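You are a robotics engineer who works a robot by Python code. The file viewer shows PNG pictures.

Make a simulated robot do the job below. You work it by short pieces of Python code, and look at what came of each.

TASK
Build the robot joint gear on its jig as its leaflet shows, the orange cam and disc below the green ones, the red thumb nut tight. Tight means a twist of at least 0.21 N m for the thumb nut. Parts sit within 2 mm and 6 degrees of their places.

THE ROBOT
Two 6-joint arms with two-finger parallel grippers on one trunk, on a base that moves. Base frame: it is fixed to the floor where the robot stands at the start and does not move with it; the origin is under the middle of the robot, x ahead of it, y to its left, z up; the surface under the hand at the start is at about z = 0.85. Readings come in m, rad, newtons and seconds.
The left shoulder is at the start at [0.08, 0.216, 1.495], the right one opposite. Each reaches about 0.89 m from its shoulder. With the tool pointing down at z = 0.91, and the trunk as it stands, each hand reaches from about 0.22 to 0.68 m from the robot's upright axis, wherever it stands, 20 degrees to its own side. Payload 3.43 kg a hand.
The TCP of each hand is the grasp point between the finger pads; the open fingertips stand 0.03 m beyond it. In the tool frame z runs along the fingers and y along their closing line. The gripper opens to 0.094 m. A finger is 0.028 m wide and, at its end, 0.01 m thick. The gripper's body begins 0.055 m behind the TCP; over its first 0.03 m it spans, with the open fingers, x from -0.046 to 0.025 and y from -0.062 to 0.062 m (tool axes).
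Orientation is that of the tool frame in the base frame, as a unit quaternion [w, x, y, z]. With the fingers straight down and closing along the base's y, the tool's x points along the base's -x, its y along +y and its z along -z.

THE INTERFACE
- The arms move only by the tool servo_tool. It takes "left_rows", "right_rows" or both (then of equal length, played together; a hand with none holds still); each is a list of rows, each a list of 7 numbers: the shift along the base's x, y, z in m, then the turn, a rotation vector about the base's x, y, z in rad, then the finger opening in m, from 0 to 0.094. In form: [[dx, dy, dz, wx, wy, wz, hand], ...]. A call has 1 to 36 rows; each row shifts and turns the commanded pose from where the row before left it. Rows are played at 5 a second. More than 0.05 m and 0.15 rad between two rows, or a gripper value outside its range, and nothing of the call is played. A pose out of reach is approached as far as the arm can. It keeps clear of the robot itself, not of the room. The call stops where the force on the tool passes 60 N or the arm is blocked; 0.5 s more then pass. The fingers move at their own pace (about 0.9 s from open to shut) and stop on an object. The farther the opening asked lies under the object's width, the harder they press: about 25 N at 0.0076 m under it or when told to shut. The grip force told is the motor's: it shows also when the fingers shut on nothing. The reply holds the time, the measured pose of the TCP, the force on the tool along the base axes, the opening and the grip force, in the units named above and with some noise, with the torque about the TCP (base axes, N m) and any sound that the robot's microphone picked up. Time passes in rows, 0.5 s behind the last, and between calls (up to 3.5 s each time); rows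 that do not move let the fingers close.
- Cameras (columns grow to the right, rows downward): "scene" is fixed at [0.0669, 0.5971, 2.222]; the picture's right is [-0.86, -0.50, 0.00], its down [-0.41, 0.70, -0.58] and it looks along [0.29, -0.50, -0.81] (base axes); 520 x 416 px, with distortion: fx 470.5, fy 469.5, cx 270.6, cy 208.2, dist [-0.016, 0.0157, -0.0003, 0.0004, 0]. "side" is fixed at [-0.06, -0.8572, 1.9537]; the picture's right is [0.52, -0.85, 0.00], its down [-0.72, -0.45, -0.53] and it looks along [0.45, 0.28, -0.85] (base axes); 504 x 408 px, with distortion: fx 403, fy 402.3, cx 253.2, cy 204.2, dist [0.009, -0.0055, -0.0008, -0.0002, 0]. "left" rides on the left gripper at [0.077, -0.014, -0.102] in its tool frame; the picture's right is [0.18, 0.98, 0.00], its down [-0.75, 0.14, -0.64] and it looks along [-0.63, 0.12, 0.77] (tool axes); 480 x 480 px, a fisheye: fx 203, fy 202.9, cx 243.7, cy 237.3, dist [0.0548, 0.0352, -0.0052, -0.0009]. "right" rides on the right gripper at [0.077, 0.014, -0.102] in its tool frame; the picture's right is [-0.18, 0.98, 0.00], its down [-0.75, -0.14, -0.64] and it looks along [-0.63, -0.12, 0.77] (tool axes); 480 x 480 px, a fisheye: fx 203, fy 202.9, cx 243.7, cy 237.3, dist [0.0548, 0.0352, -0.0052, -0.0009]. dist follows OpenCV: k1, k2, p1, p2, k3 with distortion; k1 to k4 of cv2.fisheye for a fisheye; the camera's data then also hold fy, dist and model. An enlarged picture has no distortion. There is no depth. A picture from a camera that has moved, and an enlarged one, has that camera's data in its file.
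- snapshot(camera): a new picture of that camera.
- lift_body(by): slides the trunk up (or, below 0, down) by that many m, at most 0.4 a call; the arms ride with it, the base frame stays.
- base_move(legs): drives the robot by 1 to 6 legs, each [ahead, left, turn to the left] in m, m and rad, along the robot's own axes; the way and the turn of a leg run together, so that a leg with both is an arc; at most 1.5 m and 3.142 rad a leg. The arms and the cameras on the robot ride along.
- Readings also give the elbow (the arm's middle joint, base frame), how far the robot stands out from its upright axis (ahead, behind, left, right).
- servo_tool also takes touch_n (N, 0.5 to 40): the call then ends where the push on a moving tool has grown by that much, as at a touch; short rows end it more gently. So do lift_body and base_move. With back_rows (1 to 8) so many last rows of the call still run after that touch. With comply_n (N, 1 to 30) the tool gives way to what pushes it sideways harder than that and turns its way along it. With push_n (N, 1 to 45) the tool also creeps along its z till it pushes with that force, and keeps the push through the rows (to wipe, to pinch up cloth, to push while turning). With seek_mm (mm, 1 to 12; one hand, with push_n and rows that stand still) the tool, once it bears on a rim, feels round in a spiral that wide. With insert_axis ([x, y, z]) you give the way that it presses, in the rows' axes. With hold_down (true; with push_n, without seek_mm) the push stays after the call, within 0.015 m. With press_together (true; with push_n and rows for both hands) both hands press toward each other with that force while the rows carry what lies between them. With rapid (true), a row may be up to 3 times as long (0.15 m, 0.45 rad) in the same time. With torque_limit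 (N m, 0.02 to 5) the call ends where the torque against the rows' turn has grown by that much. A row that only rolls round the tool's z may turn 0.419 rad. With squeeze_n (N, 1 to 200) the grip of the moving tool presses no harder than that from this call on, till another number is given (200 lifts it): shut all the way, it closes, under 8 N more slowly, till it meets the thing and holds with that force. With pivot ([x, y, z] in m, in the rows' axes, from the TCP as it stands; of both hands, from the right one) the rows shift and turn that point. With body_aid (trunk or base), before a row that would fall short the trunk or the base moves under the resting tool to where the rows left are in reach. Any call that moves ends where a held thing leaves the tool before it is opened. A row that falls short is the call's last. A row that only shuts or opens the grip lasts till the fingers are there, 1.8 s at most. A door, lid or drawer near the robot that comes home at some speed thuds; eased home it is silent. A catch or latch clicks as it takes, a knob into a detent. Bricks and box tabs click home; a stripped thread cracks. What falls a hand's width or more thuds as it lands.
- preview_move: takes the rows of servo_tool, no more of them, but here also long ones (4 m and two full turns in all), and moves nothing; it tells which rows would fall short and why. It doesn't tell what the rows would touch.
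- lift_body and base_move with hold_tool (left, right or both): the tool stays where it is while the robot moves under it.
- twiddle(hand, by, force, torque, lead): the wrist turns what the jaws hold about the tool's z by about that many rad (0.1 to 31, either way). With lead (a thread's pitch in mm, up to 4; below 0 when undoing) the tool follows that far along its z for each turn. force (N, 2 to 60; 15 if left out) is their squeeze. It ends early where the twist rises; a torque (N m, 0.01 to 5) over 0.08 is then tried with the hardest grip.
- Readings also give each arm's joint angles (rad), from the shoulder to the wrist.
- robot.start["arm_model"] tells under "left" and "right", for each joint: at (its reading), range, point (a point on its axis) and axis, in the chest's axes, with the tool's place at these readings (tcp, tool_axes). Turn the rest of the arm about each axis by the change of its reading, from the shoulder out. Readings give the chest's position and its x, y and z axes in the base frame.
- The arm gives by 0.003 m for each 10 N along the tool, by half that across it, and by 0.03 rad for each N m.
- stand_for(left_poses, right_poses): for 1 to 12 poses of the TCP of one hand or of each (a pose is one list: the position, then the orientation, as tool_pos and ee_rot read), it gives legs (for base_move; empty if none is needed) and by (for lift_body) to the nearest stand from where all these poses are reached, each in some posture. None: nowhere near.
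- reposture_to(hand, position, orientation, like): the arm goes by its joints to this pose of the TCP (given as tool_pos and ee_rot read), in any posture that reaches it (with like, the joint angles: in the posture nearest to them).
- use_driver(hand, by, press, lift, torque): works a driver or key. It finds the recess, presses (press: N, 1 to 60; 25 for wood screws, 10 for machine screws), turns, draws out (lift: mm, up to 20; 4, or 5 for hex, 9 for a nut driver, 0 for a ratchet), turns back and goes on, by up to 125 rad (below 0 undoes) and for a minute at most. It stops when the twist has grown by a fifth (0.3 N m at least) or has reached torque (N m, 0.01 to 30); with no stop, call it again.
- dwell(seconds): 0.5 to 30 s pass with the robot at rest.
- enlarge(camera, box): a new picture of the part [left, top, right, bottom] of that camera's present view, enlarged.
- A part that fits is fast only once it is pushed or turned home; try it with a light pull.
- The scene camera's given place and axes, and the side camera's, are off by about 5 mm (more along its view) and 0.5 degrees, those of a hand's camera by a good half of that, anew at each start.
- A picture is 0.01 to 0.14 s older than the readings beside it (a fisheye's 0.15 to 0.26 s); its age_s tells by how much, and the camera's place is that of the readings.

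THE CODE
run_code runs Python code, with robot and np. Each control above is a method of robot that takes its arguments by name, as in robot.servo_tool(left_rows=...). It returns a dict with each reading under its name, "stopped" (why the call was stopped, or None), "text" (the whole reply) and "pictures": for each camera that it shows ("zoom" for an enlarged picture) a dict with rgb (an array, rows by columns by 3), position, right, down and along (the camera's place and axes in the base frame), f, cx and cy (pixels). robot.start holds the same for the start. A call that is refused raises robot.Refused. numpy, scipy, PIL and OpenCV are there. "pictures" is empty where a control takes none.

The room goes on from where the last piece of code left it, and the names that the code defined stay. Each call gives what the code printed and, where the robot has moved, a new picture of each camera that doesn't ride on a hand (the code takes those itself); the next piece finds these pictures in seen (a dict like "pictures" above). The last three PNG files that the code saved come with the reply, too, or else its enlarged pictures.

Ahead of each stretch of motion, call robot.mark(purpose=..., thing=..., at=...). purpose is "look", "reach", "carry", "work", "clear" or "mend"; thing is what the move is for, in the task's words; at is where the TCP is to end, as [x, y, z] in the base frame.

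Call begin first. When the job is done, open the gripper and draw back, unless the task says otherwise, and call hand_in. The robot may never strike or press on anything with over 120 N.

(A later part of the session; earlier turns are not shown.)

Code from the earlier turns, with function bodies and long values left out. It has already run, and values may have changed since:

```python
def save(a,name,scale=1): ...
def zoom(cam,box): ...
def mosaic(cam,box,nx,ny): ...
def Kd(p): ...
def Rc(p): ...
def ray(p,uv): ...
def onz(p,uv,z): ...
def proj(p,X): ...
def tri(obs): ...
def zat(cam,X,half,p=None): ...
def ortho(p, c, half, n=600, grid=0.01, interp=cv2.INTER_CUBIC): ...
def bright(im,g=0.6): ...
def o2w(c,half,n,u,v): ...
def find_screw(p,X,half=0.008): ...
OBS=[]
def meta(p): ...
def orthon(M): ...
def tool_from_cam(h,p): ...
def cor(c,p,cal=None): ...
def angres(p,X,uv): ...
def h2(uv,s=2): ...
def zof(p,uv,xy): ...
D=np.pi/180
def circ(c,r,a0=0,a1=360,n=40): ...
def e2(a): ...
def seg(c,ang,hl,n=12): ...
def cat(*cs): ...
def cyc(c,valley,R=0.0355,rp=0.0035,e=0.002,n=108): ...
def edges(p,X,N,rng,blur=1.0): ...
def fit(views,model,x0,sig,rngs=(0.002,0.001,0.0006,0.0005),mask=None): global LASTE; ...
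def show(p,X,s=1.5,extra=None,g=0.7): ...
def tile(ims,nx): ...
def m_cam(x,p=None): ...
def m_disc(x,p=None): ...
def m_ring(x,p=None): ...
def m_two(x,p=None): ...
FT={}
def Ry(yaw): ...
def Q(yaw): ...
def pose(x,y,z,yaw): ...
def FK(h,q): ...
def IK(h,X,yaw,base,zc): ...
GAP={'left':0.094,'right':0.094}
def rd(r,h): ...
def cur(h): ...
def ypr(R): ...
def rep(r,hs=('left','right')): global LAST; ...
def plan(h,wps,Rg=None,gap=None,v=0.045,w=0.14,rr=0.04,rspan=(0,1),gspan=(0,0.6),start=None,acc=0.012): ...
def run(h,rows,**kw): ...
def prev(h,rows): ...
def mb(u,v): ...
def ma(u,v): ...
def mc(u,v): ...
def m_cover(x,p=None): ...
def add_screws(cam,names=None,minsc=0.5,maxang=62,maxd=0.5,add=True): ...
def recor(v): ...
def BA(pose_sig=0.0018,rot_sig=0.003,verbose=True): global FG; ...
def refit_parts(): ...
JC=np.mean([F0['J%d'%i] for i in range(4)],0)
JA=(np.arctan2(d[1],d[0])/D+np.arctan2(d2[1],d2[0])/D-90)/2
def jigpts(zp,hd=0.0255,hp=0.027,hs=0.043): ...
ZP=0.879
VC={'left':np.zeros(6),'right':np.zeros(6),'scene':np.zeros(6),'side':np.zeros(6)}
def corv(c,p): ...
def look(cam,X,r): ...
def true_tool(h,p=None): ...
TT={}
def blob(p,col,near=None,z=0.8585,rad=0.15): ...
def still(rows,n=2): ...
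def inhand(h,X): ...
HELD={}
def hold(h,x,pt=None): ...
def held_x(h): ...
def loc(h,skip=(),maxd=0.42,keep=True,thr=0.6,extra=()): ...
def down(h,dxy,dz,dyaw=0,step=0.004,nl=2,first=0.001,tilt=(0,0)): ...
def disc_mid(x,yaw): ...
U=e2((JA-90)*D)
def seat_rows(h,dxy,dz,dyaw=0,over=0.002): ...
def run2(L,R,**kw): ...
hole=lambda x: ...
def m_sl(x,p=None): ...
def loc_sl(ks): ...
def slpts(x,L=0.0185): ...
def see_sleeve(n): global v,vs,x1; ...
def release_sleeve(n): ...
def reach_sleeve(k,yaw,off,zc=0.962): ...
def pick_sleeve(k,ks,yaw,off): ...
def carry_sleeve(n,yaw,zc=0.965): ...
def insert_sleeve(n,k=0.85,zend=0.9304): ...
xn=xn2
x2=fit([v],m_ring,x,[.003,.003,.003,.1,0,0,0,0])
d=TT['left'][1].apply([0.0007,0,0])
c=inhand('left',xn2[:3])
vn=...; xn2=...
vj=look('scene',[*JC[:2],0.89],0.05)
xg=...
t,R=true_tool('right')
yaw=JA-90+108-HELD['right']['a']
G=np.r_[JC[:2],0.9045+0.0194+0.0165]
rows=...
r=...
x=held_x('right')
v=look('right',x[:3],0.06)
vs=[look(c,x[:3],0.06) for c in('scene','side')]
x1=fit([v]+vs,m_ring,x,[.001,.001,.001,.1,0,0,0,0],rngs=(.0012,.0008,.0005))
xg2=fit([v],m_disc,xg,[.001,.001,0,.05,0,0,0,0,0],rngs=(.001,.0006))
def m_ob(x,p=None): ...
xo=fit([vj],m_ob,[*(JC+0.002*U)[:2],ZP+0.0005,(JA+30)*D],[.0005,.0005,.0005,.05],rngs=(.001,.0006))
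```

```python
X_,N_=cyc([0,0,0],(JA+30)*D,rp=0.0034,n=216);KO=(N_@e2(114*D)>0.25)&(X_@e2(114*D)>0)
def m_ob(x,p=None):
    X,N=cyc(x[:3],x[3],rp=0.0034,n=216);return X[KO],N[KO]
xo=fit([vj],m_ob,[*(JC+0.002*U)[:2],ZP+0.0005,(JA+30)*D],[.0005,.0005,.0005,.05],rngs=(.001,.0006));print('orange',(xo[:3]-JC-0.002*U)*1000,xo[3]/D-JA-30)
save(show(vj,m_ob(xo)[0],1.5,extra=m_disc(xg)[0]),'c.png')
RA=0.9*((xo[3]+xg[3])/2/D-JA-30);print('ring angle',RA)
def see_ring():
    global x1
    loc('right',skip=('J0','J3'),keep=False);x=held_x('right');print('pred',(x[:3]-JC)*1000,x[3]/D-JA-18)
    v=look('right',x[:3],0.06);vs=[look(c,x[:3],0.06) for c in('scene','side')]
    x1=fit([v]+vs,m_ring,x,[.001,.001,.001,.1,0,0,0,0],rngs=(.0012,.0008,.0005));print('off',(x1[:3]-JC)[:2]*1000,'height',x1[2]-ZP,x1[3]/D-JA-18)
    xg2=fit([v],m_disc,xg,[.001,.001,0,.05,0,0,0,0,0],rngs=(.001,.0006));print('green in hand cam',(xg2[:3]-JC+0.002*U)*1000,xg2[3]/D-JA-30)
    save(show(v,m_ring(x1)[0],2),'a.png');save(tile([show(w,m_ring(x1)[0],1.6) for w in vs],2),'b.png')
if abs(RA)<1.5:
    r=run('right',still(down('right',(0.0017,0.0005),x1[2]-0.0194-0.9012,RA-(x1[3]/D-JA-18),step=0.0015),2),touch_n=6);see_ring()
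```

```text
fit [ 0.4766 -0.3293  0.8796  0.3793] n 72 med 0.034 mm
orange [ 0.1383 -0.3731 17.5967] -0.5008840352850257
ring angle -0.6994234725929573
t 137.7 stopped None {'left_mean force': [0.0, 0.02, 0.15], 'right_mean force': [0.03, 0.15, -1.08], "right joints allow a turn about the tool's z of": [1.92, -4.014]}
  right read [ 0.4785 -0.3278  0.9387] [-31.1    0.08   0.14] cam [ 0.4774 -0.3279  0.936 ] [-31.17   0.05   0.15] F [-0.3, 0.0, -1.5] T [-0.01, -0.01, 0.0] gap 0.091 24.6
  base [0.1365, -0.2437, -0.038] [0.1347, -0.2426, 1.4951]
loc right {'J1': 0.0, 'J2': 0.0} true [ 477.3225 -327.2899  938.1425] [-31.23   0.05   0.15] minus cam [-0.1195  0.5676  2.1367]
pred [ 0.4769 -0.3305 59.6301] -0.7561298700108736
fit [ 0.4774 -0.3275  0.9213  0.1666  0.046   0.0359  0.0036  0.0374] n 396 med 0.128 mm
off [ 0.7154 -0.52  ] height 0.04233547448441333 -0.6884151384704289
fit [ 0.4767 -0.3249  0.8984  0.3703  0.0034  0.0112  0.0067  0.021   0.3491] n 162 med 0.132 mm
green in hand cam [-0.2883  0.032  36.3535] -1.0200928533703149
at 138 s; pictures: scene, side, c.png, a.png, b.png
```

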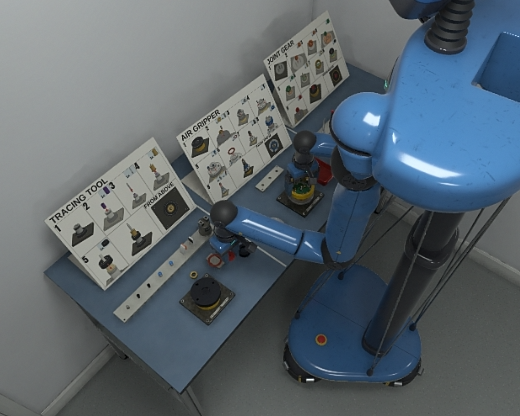

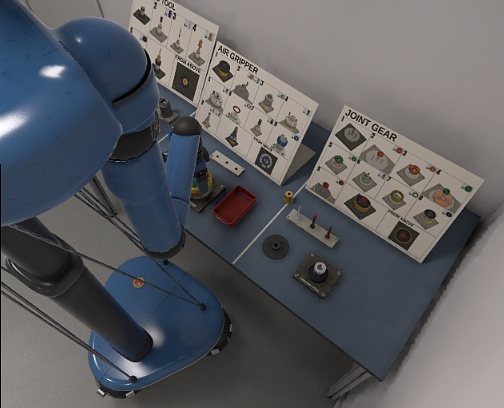

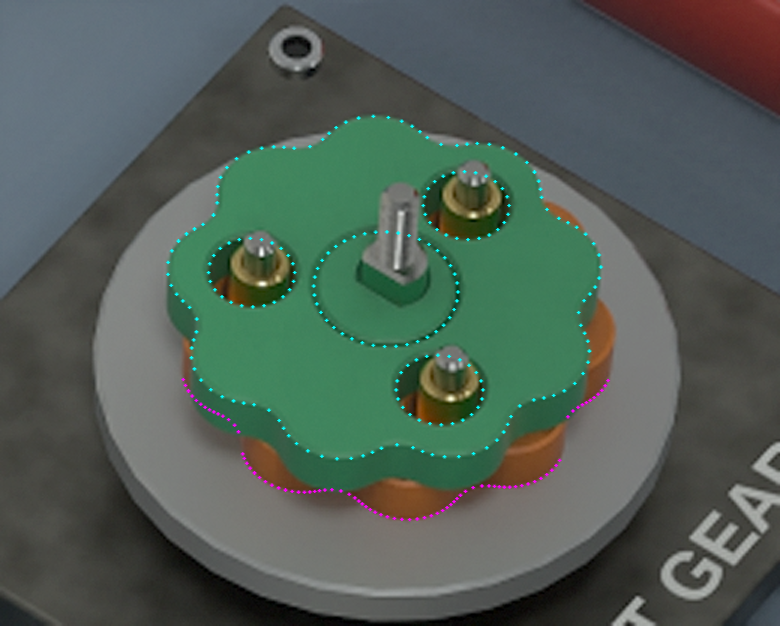

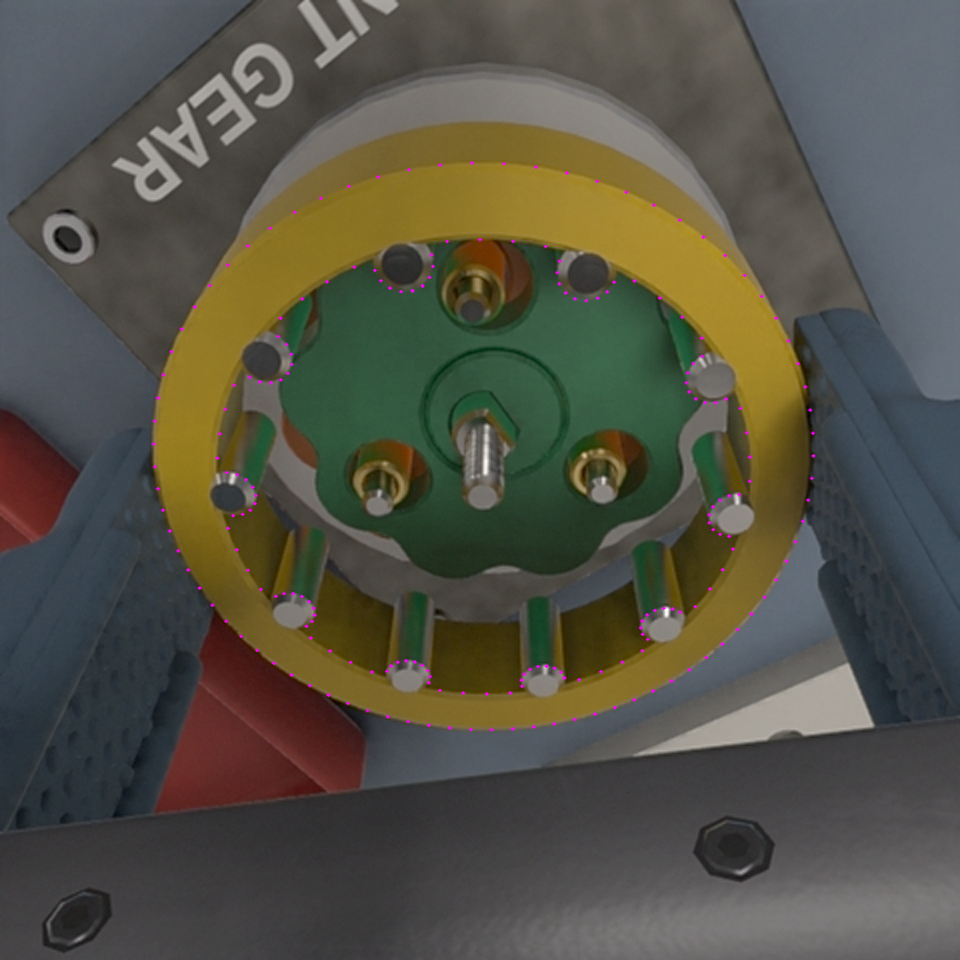

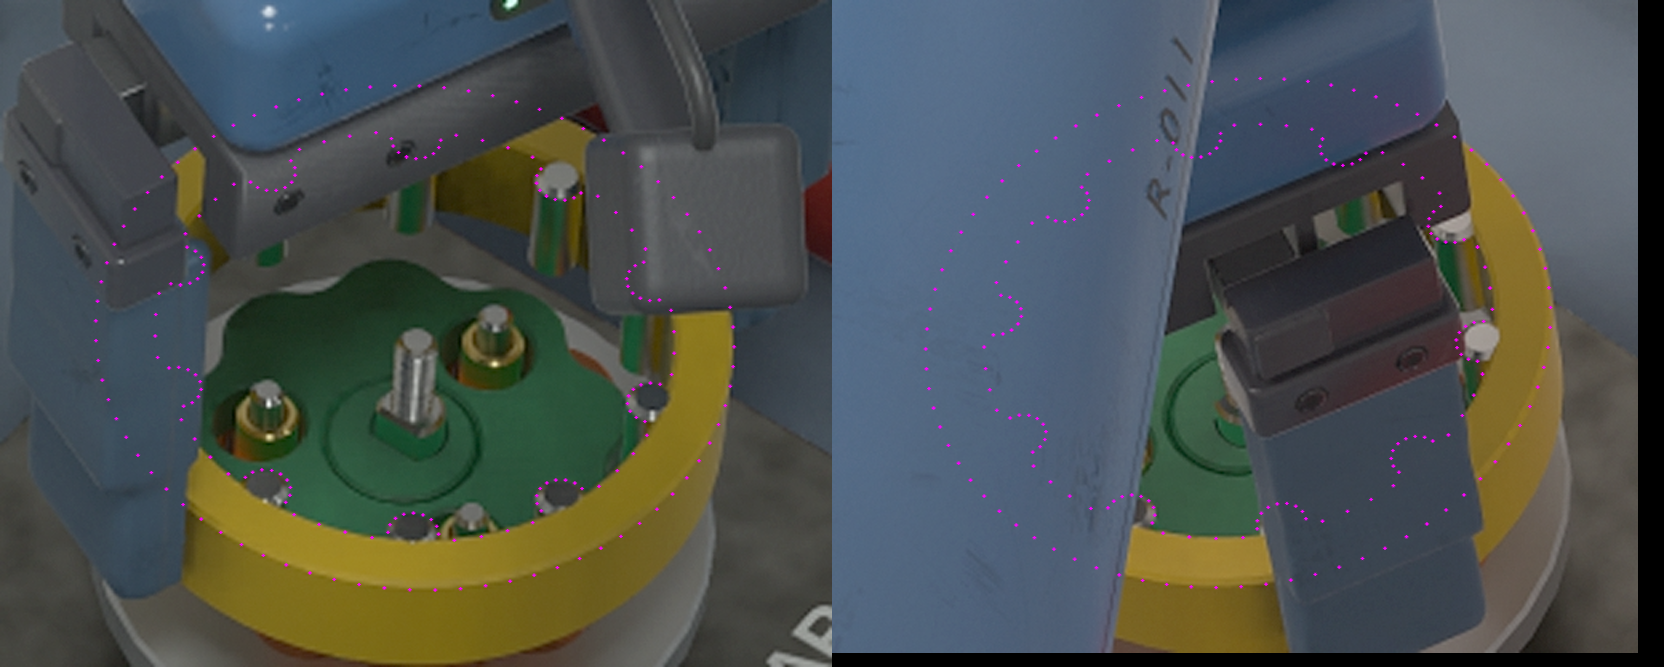

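```python
g=GAP['right']
rows=down('right',(-0.0006,0.00025),0.006,0,step=0.0014,first=0.0004)+[[0,0,-0.002,0,0,0,g]]*7+[[0,0,-0.001,0,0,0,g]]*5
r=run('right',rows,touch_n=8);see_ring()
```

```text
t 142.2 stopped stopped in row 18 (right hand): the force on the tool changed by as much as was asked; the commanded pose now lies on the row's line, as far along as the tool got {"right joints allow a turn about the tool's z of": [1.92, -4.014], 'stopped in row 18 (right hand)': "the force on the tool changed by as much as was asked; the commanded pose now lies on the row's line, as far along as the tool got"}
  right read [ 0.4771 -0.3277  0.9155] [-31.1   -0.03   0.11] cam [ 0.4778 -0.3266  0.9136] [-31.19   0.02   0.15] F [-0.1, -0.3, 0.4] T [0.05, -0.02, -0.01] gap 0.091 25.5
  base [0.1365, -0.2437, -0.038] [0.1344, -0.2426, 1.495]
loc right {'J1': 0.0, 'J2': 0.0} true [ 476.8854 -327.4692  914.9222] [-31.27   0.03   0.13] minus cam [-0.9011 -0.8874  1.2787]
pred [ 0.0448 -0.516  36.4097] -0.7935097765144157
fit [ 0.4769 -0.3276  0.8983  0.1651  0.046   0.0359  0.0036  0.0374] n 388 med 0.098 mm
off [ 0.2083 -0.6325] height 0.01928906121227958 -0.77425377400359
fit [ 0.4767 -0.3254  0.8984  0.3763  0.0034  0.0112  0.0067  0.021   0.3491] n 183 med 0.127 mm
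green in hand cam [-0.2652 -0.4164 36.3535] -0.6721996849169045
at 142 s; pictures: scene, side, a.png, b.png
```

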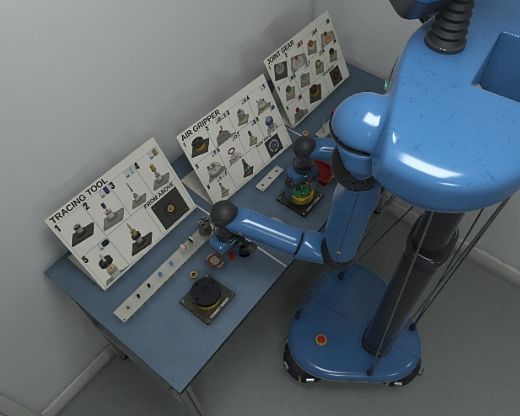

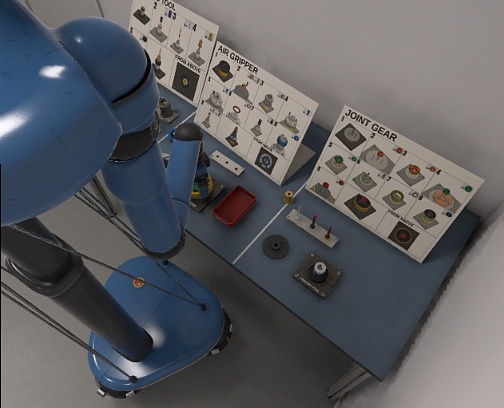

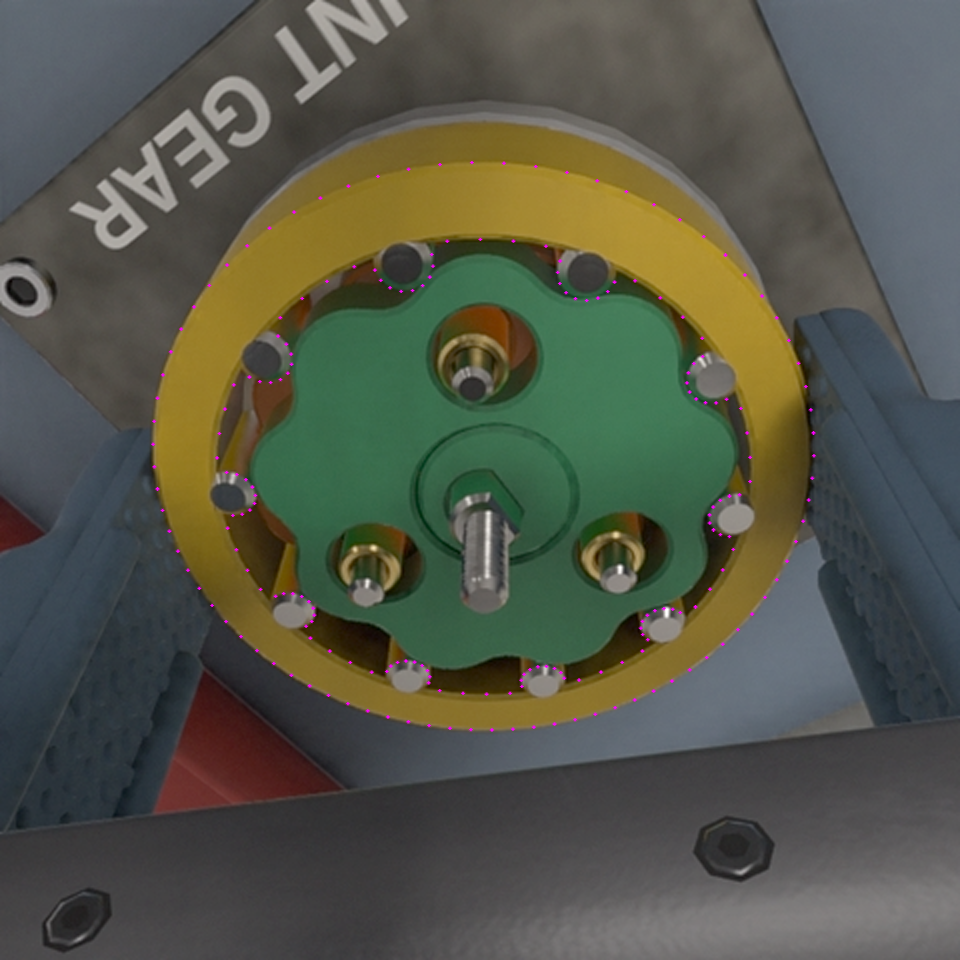

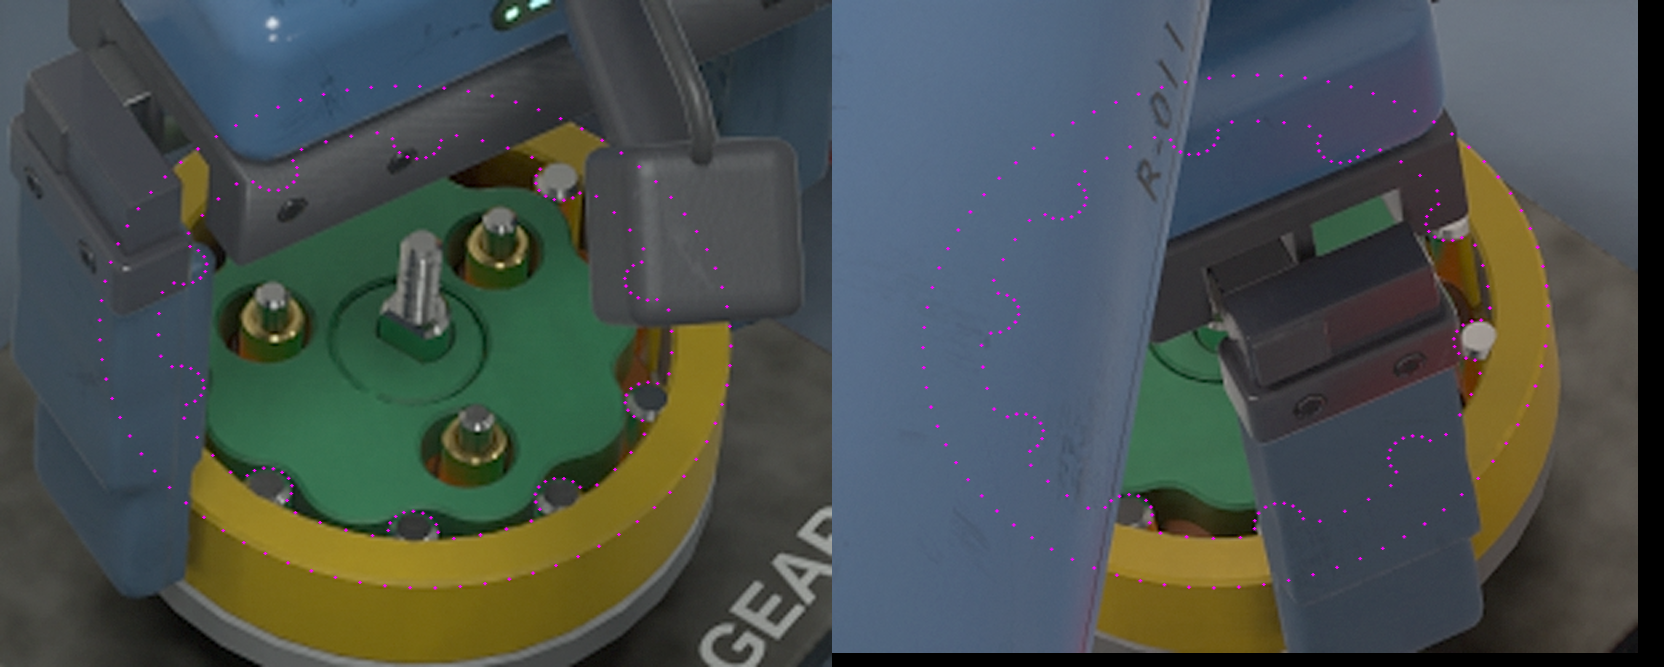

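```python
x=FT['cover'].copy();v=look('side',x[:3],0.055);x[2]=0.8525;x=fit([v],m_cover,x,[.003,.003,0,.1,0,0,0,0,0]);FT['cover']=x
yaw=x[3]/D-60;t=TT['right'][0];G=np.r_[x[:2],0.902]
rel=[[0,0,0,0,0,0,0.094]]+[[0,0,dz,0,0,0,0.094] for dz in(0.002,0.004,0.006,0.008)];GAP['right']=0.094;t1=t+[0,0,0.02]
rows=still(plan('right',[t1+[0,0,0.045],[0.505,-0.48,0.97],G+[0.005,0,0.04],G],yaw,gap=0.06,start=(t1,Ry(-31.2)),rr=0.02,rspan=(0.12,0.88),gspan=(0.35,1),v=0.04,acc=0.014),2)
print((t1+np.cumsum(np.array(rows)[:,:3],0))[:5])
if 'every row' in prev('right',rel+rows):
    robot.mark(purpose='clear',thing='yellow ring',at=[*map(float,t1)])
    robot.servo_tool(right_rows=rel)
    robot.mark(purpose='reach',thing='black cover',at=[*map(float,G[:2]),0.887])
    r=run('right',rows);loc('right',keep=False)
    v=look('right',x[:3],0.055);x2=fit([v],m_cover,x,[.003,.003,.003,.1,0,0,0,0,0]);save(show(v,m_cover(x2)[0],2,extra=circ(x2[:3]-[0,0,0.003],0.041)[0],g=0.5),'b.png')
    save(show(look('scene',[*JC[:2],0.89],0.06),None,1.5),'a.png')
```

```text
fit [ 0.43   -0.6435  0.8525 -0.4255  0.041   0.0027  0.0099  0.0139  0.0053] n 143 med 0.064 mm
[[ 0.4769 -0.3275  0.9419]
 [ 0.4769 -0.3276  0.9629]
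 [ 0.4816 -0.3531  0.9783]
 [ 0.4888 -0.3923  0.9757]
 [ 0.4961 -0.4315  0.9732]]
20 rows: every row is in reach
t 146.6 stopped None {'left_mean force': [0.01, 0.01, -0.06], 'right_mean force': [-0.01, 0.06, -0.03], "right joints allow a turn about the tool's z of": [2.094, -3.665]}
  right read [ 0.4294 -0.6414  0.9007] [-84.16   0.    -0.  ] cam [ 0.43   -0.6412  0.8995] [-84.24  -0.19  -0.04] F [-0.9, -0.9, 0.4] T [0.05, 0.01, 0.0] gap 0.0602 0.1
  base [0.1365, -0.2437, -0.038] [0.1343, -0.2426, 1.4951]
loc right {} true [ 430.0435 -641.1918  899.5374] [-84.24  -0.19  -0.04] minus cam [0. 0. 0.]
fit [ 0.4308 -0.6428  0.852  -0.4228  0.041   0.0027  0.0099  0.0139  0.0053] n 145 med 0.087 mm
at 147 s; pictures: scene, side, b.png, a.png
```

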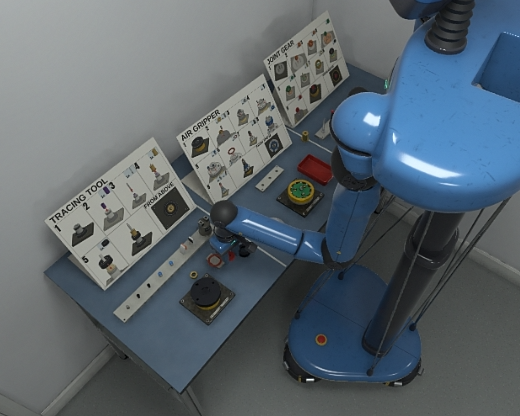

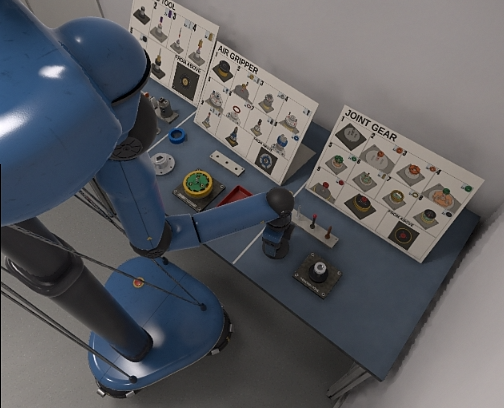

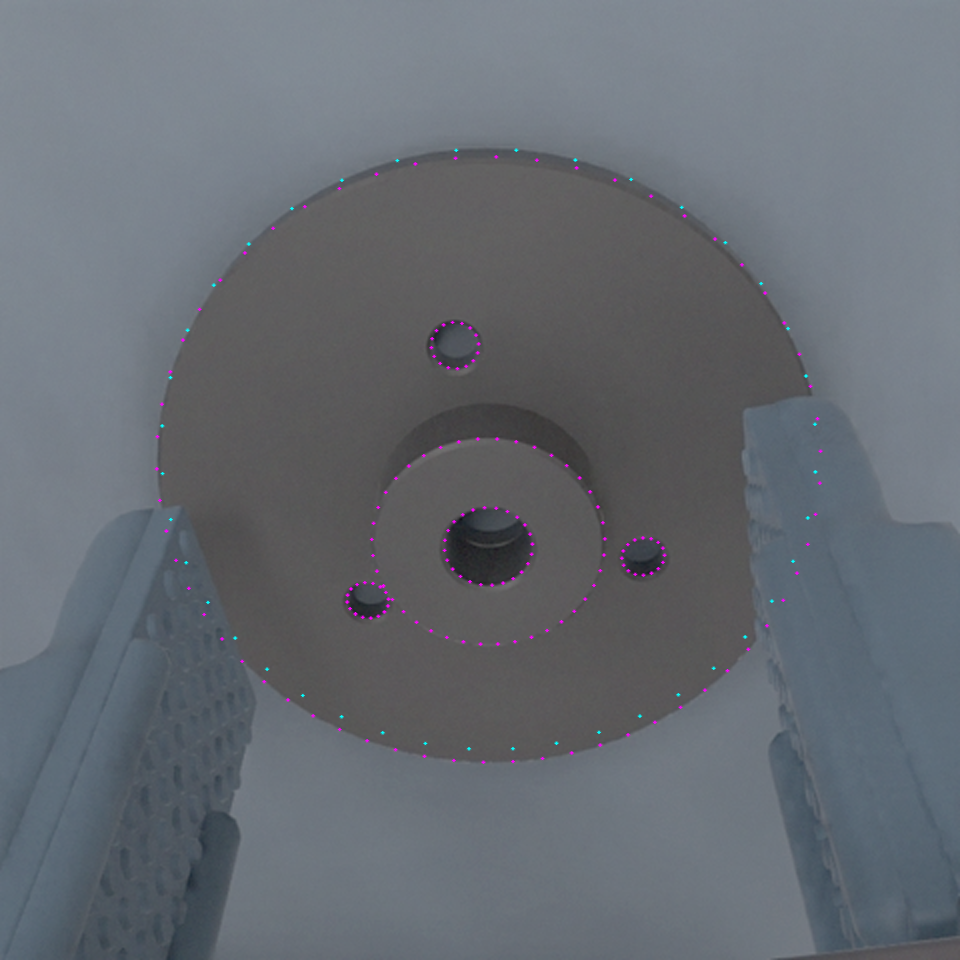

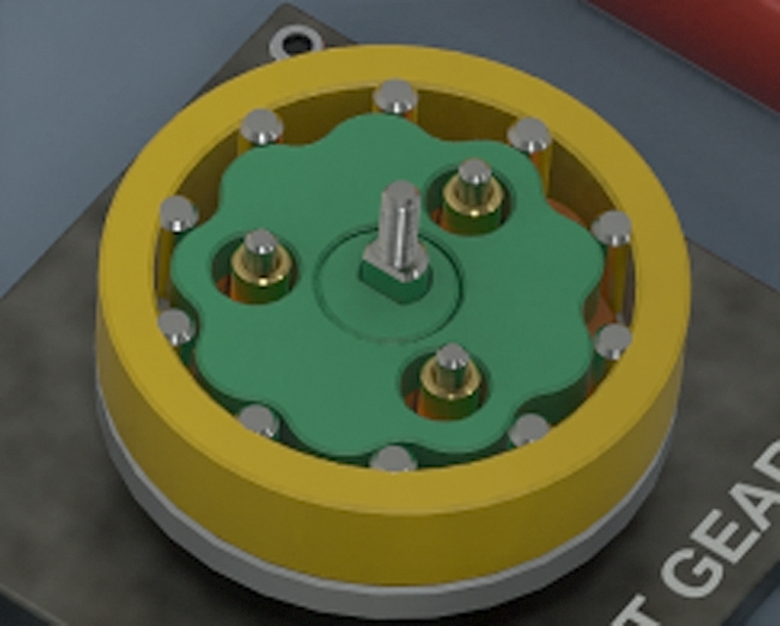

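```python
x=x2;G=x[:3]+[0,0,0.034]
r=run('right',still(plan('right',[G+[0,0,0.005],G],None,start=TT['right'],v=0.008,acc=0.004),2));loc('right',keep=False)
v=look('right',x[:3],0.05);x=fit([v],m_cover,x,[.003,.003,.003,.1,0,0,0,0,0]);c0=inhand('right',x[:3]);a0=x[3]/D-ypr(TT['right'][1])[0];print(c0*1000,a0)
if 0.0328<c0[2]<0.0358 and np.hypot(*c0[:2])<0.002:
    r=run('right',[[0,0,0,0,0,0,0.018]]*2);loc('right',keep=False)
    v=look('right',x[:3],0.05);x=fit([v],m_cover,x,[.003,.003,.003,.1,0,0,0,0,0],rngs=(.0015,.001,.0006,.0005));hold('right',x)
save(show(v,m_cover(x)[0],2,g=0.5),'b.png')
```

```text
t 147.9 stopped None {'left_mean force': [0.03, 0.09, 0.35], 'right_mean force': [0.11, -0.42, 0.08], "right joints allow a turn about the tool's z of": [2.094, -3.665]}
  right read [ 0.4332 -0.6438  0.8899] [-84.16   0.    -0.  ] cam [ 0.4318 -0.6442  0.8881] [-84.17  -0.15  -0.09] F [-1.4, -0.4, -0.5] T [0.0, -0.02, 0.0] gap 0.0602 0.0
  base [0.1365, -0.2437, -0.038] [0.1344, -0.2427, 1.4951]
loc right {} true [ 431.7649 -644.1909  888.1121] [-84.17  -0.15  -0.09] minus cam [0. 0. 0.]
fit [ 0.4305 -0.6433  0.8522 -0.4204  0.041   0.0027  0.0099  0.0139  0.0053] n 144 med 0.070 mm
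[ 1.0869 -1.2533 35.8639] 60.08448472266461
at 148 s; pictures: scene, side, b.png
```

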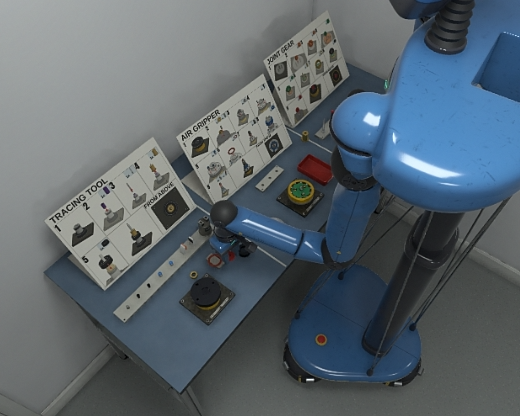

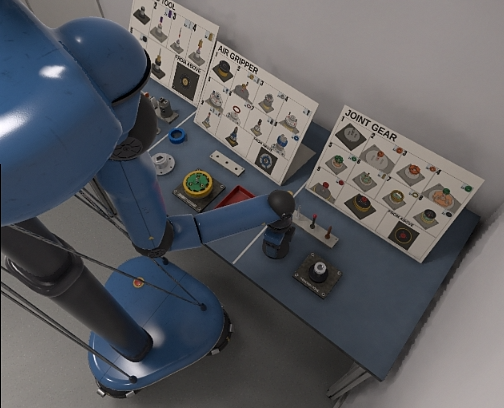

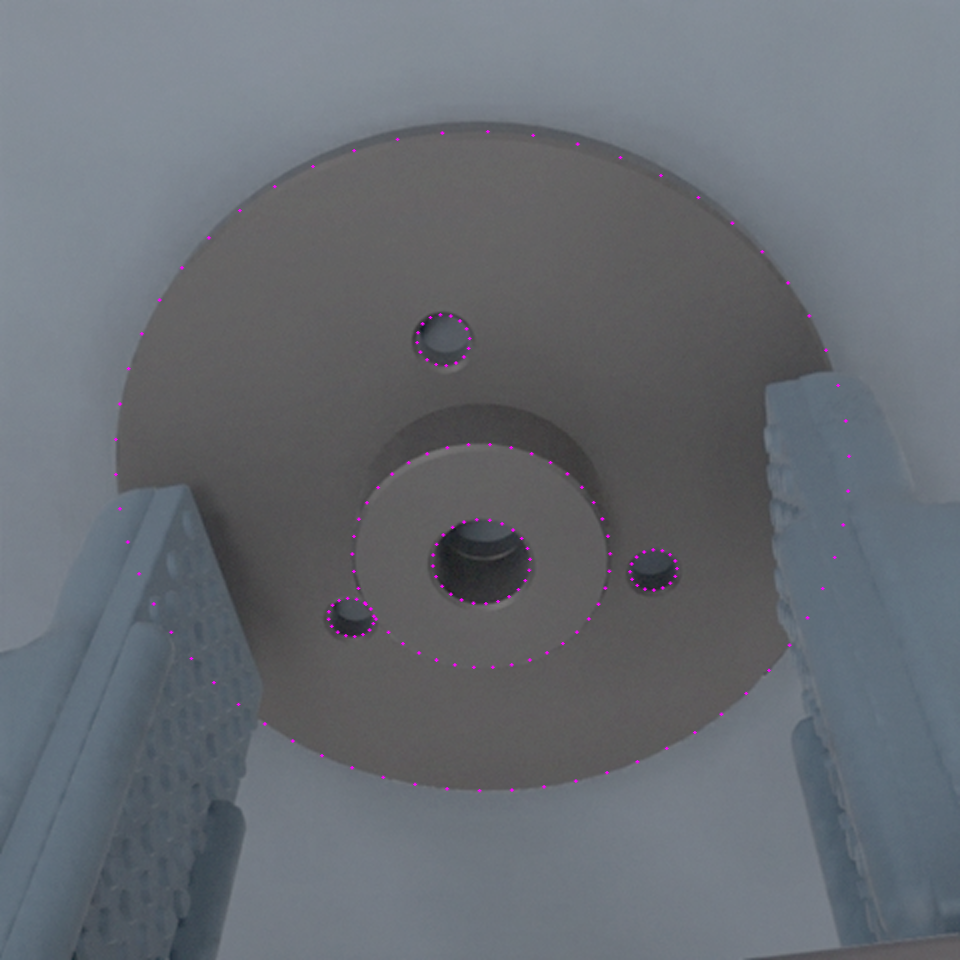

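```python
d=TT['right'][1].apply([0.0007,-0.0008,0.0017])
r=run('right',[[*map(float,d),0,0,0,0.045],[0,0,0,0,0,0,0.018],[0,0,0,0,0,0,0.018]]);loc('right',keep=False)
x[:3]=TT['right'][0]+TT['right'][1].apply([0.0002,0,0.034])
v=look('right',x[:3],0.05);x=fit([v],m_cover,x,[.003,.003,.003,.1,0,0,0,0,0],rngs=(.002,.0015,.001,.0006,.0005));hold('right',x)
save(show(v,m_cover(x)[0],2,g=0.5),'b.png')
```

```text
t 149.2 stopped None {'left_mean force': [-0.03, -0.07, 0.37], 'right_mean force': [0.03, 0.22, -0.06], "right joints allow a turn about the tool's z of": [2.094, -3.665]}
  right read [ 0.4307 -0.6448  0.8865] [-84.16   0.    -0.  ] cam [ 0.4305 -0.6452  0.8859] [-84.22  -0.19  -0.03] F [0.0, 0.0, 1.3] T [0.04, -0.02, -0.01] gap 0.027 21.4
  base [0.1365, -0.2437, -0.038] [0.1345, -0.2427, 1.4951]
loc right {} true [ 430.4615 -645.1752  885.9237] [-84.22  -0.19  -0.03] minus cam [0. 0. 0.]
fit [ 0.4304 -0.6435  0.8526 -0.4432  0.041   0.0027  0.0099  0.0139  0.0053] n 116 med 0.082 mm
{'c': array([ 0.0017, -0.    ,  0.0334]), 'p': array([ 0.0017, -0.    ,  0.0334]), 'a': np.float64(58.82285035917794), 'x': array([ 0.4304, -0.6435,  0.8526, -0.4432,  0.041 ,  0.0027,  0.0099,  0.0139,  0.0053])}
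at 149 s; pictures: scene, side, b.png
```

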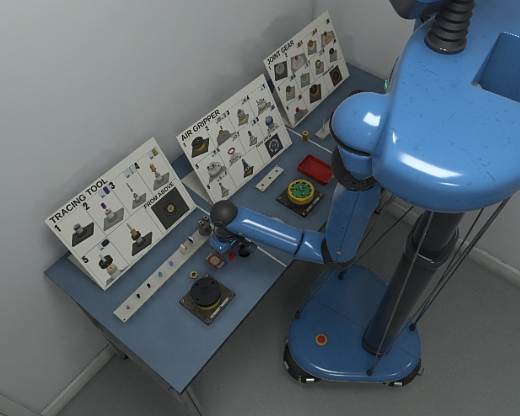

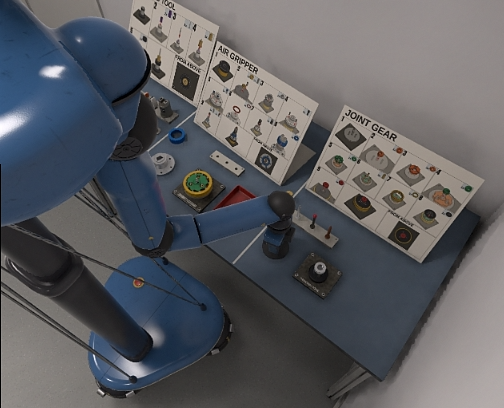

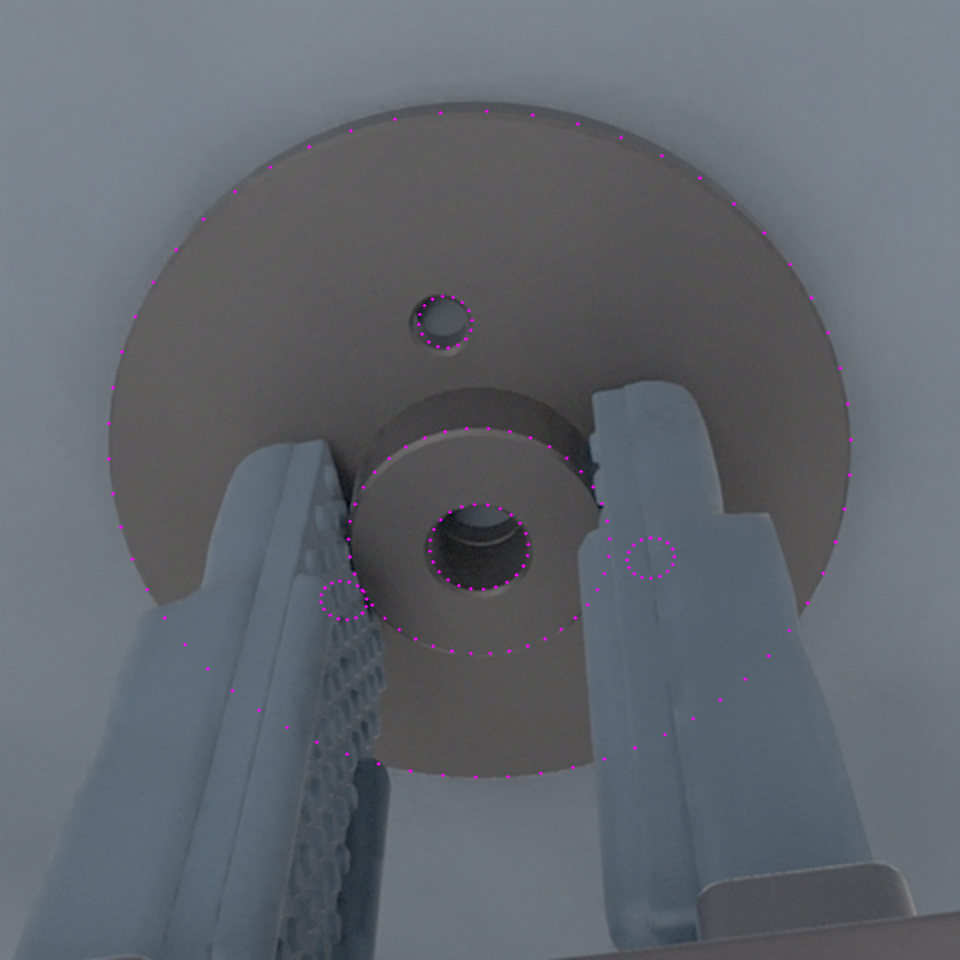

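```python
def m_cov2(x,p=None):
    c=x[:3];return cat(circ(c,x[4],n=90),circ(c+0.021*e2(x[3]+120*D),x[5],n=24),circ(c+[0,0,x[6]],x[7]),circ(c+[0,0,x[6]],x[8],n=32))
vh=look('right',x[:3]+0.012*e2(x[3]+120*D)+[0,0,0.003],0.02)
x[3]+=1.0*D
x=fit([v,vh],m_cov2,x,[.003,.003,.003,.1,0,0.0003,0,0,0],rngs=(.0006,.0004,.0003));hold('right',x)
save(show(vh,m_cov2(x)[0],2,g=0.5),'c.png')
yaw=JA+30-HELD['right']['a'];G=np.r_[JC[:2],0.9245+0.0035]-Ry(yaw).apply(HELD['right']['p']);print(yaw,G)
t=TT['right'][0]
rows=still(plan('right',[t+[0.004,0,0.06],[0.505,-0.48,0.98],G+[0,0,0.02],G],yaw,start=(t,Ry(-84.25)),rr=0.03,rspan=(0.08,0.88),v=0.035,acc=0.009),2)
def see_cover():
    global x1
    loc('right',skip=('J0',),keep=False);x=held_x('right');print('pred',(x[:3]-JC)*1000,x[3]/D-JA-30)
    v=look('right',x[:3],0.05);vs=[look(c,x[:3],0.055) for c in('scene','side')]
    x1=fit([v]+vs,m_cov2,x,[.001,.001,.001,.01,0,0,0,0,0],rngs=(.0008,.0005,.0004));print('off',(x1[:3]-JC)[:2]*1000,'height',x1[2]-ZP,x1[3]/D-JA-30)
    save(show(v,m_cov2(x1)[0],2,g=0.5),'a.png');save(tile([show(w,m_cov2(x1)[0],1.6,g=0.55) for w in vs],2),'b.png')
if 'every row' in prev('right',rows):
    robot.mark(purpose='carry',thing='black cover',at=[*map(float,G[:2]),0.936])
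    r=run('right',rows);see_cover()
```

```text
fit [ 0.4303 -0.6435  0.8526 -0.4309  0.041   0.003   0.0099  0.0139  0.0053] n 211 med 0.063 mm
{'c': array([ 0.0017, -0.0001,  0.0333]), 'p': array([ 0.0017, -0.0001,  0.0333]), 'a': np.float64(59.52752502893368), 'x': array([ 0.4303, -0.6435,  0.8526, -0.4309,  0.041 ,  0.003 ,  0.0099,  0.0139,  0.0053])}
-37.292397444801594 [ 0.4781 -0.3279  0.9613]
18 rows: every row is in reach
t 153.0 stopped None {'left_mean force': [-0.08, 0.06, -0.14], 'right_mean force': [-0.01, 0.1, -0.58], "right joints allow a turn about the tool's z of": [1.745, -4.014]}
  right read [ 0.4772 -0.3263  0.9624] [-37.56  -0.11  -0.04] cam [ 0.4783 -0.3255  0.9627] [-37.56  -0.19  -0.02] F [0.5, -0.1, -0.1] T [0.02, -0.03, -0.02] gap 0.027 21.4
  base [0.1365, -0.2437, -0.038] [0.1346, -0.2425, 1.4951]
loc right {'J1': 0.01, 'J2': 0.01, 'J3': 0.01} true [ 477.1499 -326.0111  962.3653] [-37.74  -0.12  -0.06] minus cam [-1.1974 -0.5402 -0.3313]
pred [-0.8462  1.8703 66.969 ] -0.45208890980378413
fit [ 0.4759 -0.3252  0.9289  0.4071  0.041   0.003   0.0099  0.0139  0.0053] n 316 med 0.076 mm
off [-0.7909  1.7514] height 0.04991654077587815 1.0906069195692325
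at 153 s; pictures: scene, side, c.png, a.png, b.png
```

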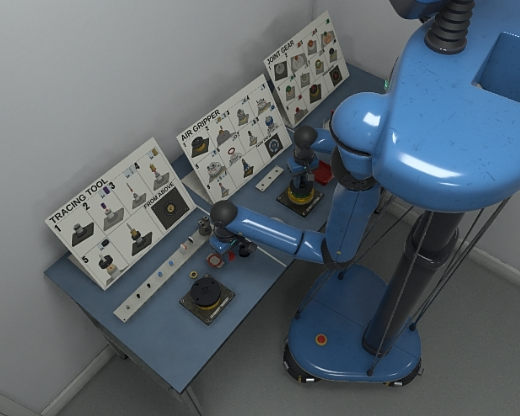

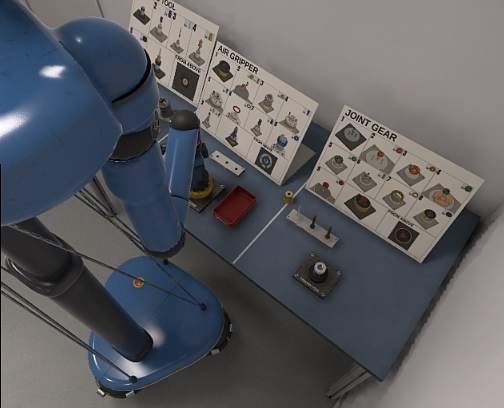

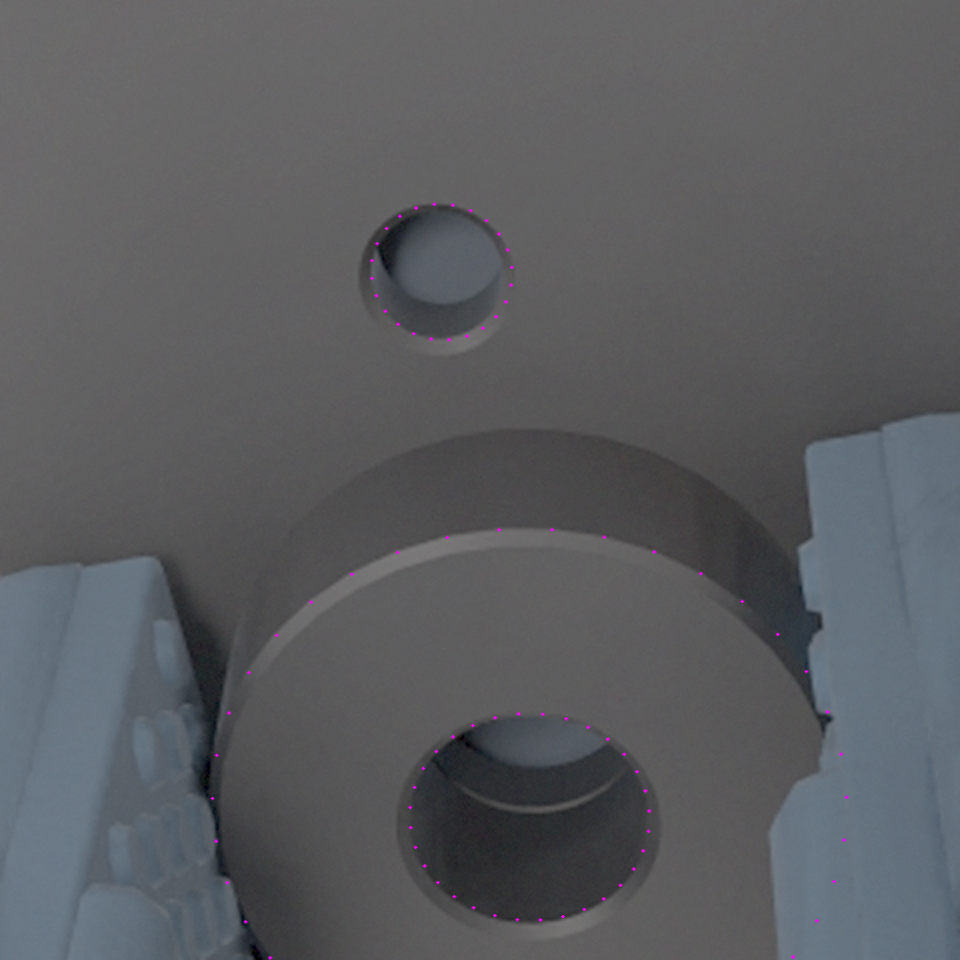

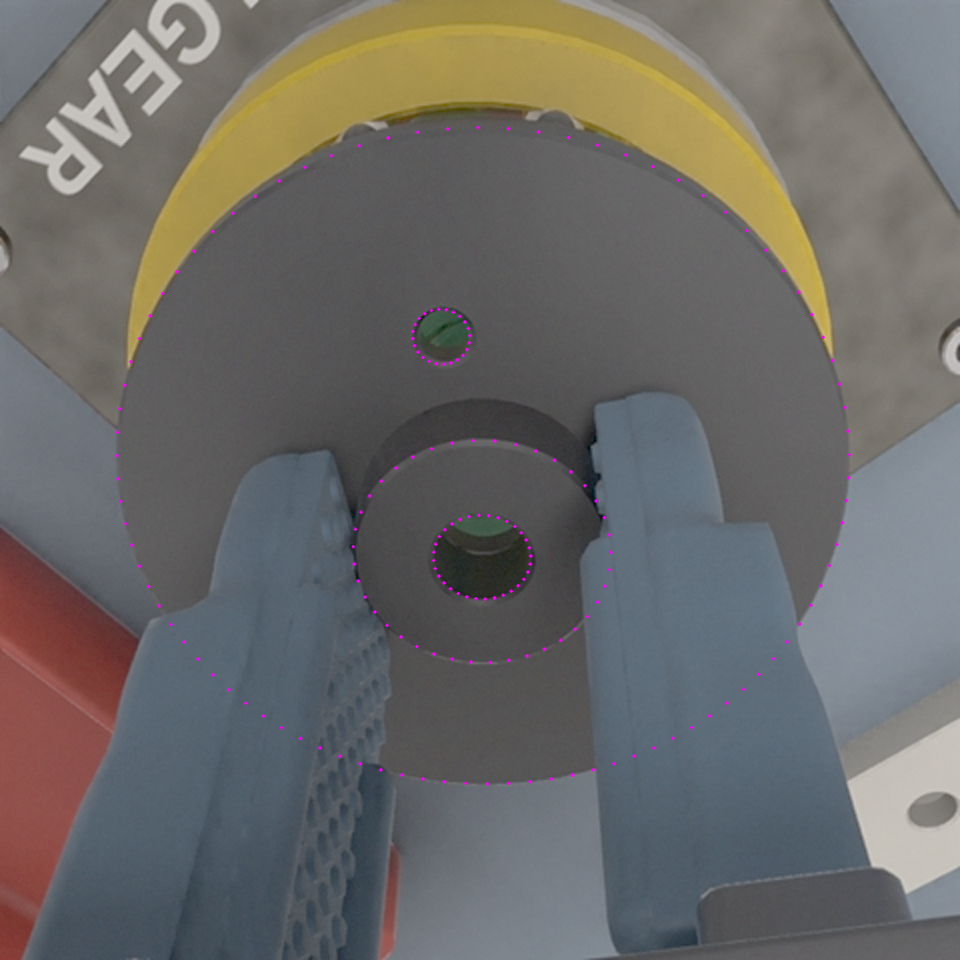

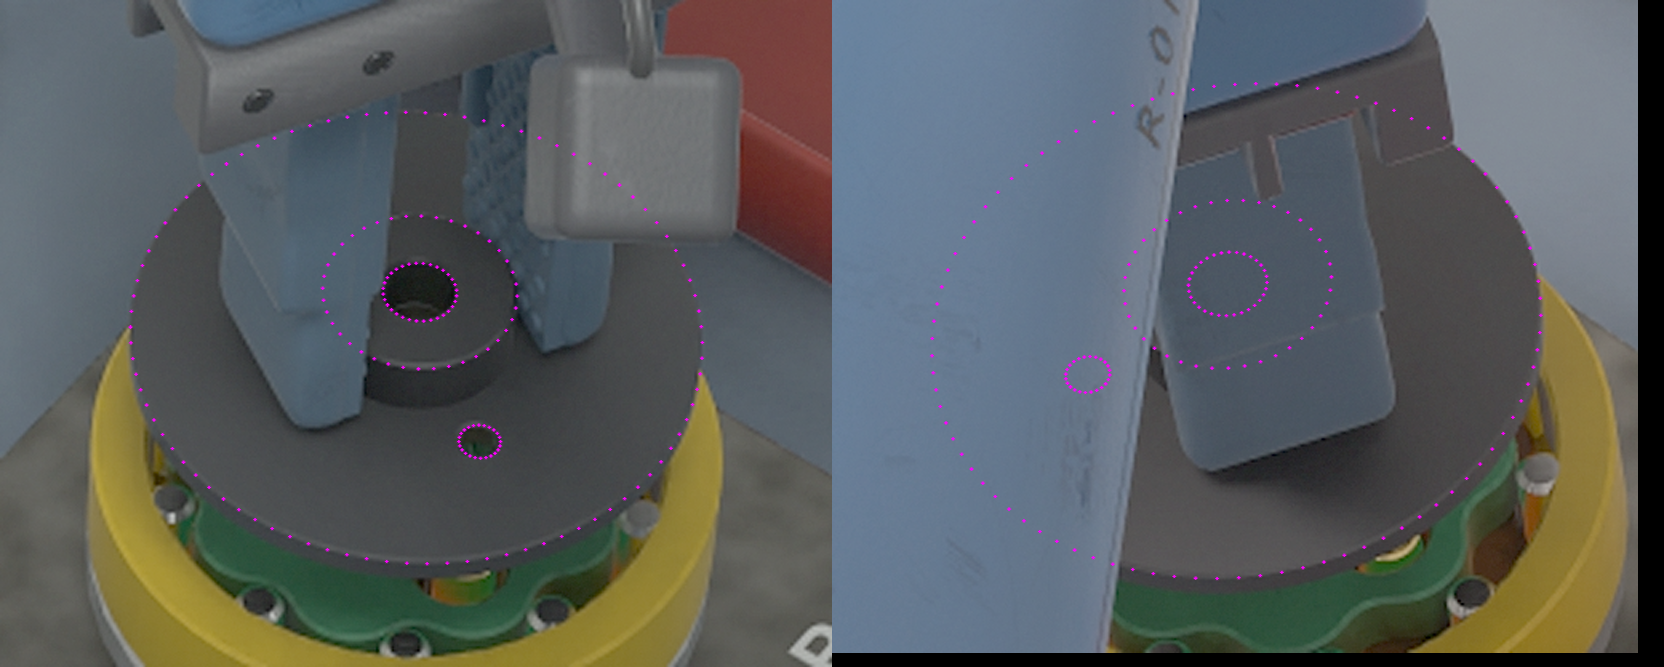

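```python
HELD['right']['a']=60.12;HELD['right']['x'][5]=0.0027
r=run('right',still(down('right',(0.0006,-0.0015),0.018,-0.1),2),touch_n=6);see_cover()
off=(x1[:3]-JC)[:2];da=held_x('right')[3]/D-JA-30
if not r['stopped'] and np.linalg.norm(off)<0.0012 and abs(da)<1:
    r=run('right',seat_rows('right',-off*0.7,x1[2]-0.0035-ZP-0.020,-da*0.7),touch_n=8);see_cover()
```

```text
t 154.8 stopped None {'left_mean force': [-0.11, -0.22, 0.33], 'right_mean force': [0.26, 0.01, -0.61], "right joints allow a turn about the tool's z of": [1.745, -4.014]}
  right read [ 0.4782 -0.3278  0.9458] [-37.56  -0.11  -0.04] cam [ 0.4782 -0.3275  0.9442] [-37.63  -0.21  -0.01] F [0.3, -0.3, -0.9] T [0.02, -0.02, 0.02] gap 0.027 22.0
  base [0.1365, -0.2437, -0.038] [0.1346, -0.2426, 1.4951]
loc right {'J1': 0.0, 'J2': 0.01, 'J3': 0.01} true [ 477.3829 -328.2968  944.6454] [-37.73  -0.15  -0.07] minus cam [-0.8234 -0.7734  0.4401]
pred [-0.5993 -0.4209 49.2484] 0.15429293858295523
fit [ 0.4762 -0.3275  0.9113  0.3922  0.041   0.0027  0.0099  0.0139  0.0053] n 339 med 0.111 mm
off [-0.5115 -0.5437] height 0.03233429105623897 0.2350878992252987
t 157.4 stopped stopped in row 10 (right hand): the force on the tool changed by as much as was asked; the commanded pose now lies on the row's line, as far along as the tool got {"right joints allow a turn about the tool's z of": [1.745, -4.014], 'stopped in row 10 (right hand)': "the force on the tool changed by as much as was asked; the commanded pose now lies on the row's line, as far along as the tool got"}
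  right read [ 0.4812 -0.3277  0.9381] [-37.56  -0.11  -0.04] cam [ 0.4774 -0.3275  0.9367] [-37.69  -0.31   0.04] F [0.0, 0.3, 0.2] T [0.0, 0.03, 0.01] gap 0.027 21.6
  base [0.1365, -0.2437, -0.038] [0.1348, -0.2426, 1.495]
loc right {'J1': 0.02, 'J2': 0.02, 'J3': 0.02} true [ 478.0089 -327.8965  937.6183] [-37.76  -0.17  -0.08] minus cam [ 0.5833 -0.4223  0.8791]
pred [ 0.0424 -0.0287 42.2205] 0.12556350377261083
fit [ 0.4767 -0.3271  0.9043  0.385   0.041   0.0027  0.0099  0.0139  0.0053] n 325 med 0.081 mm
off [-0.0048 -0.1748] height 0.025288169623366774 -0.17916794925172397
at 158 s; pictures: scene, side, a.png, b.png
```

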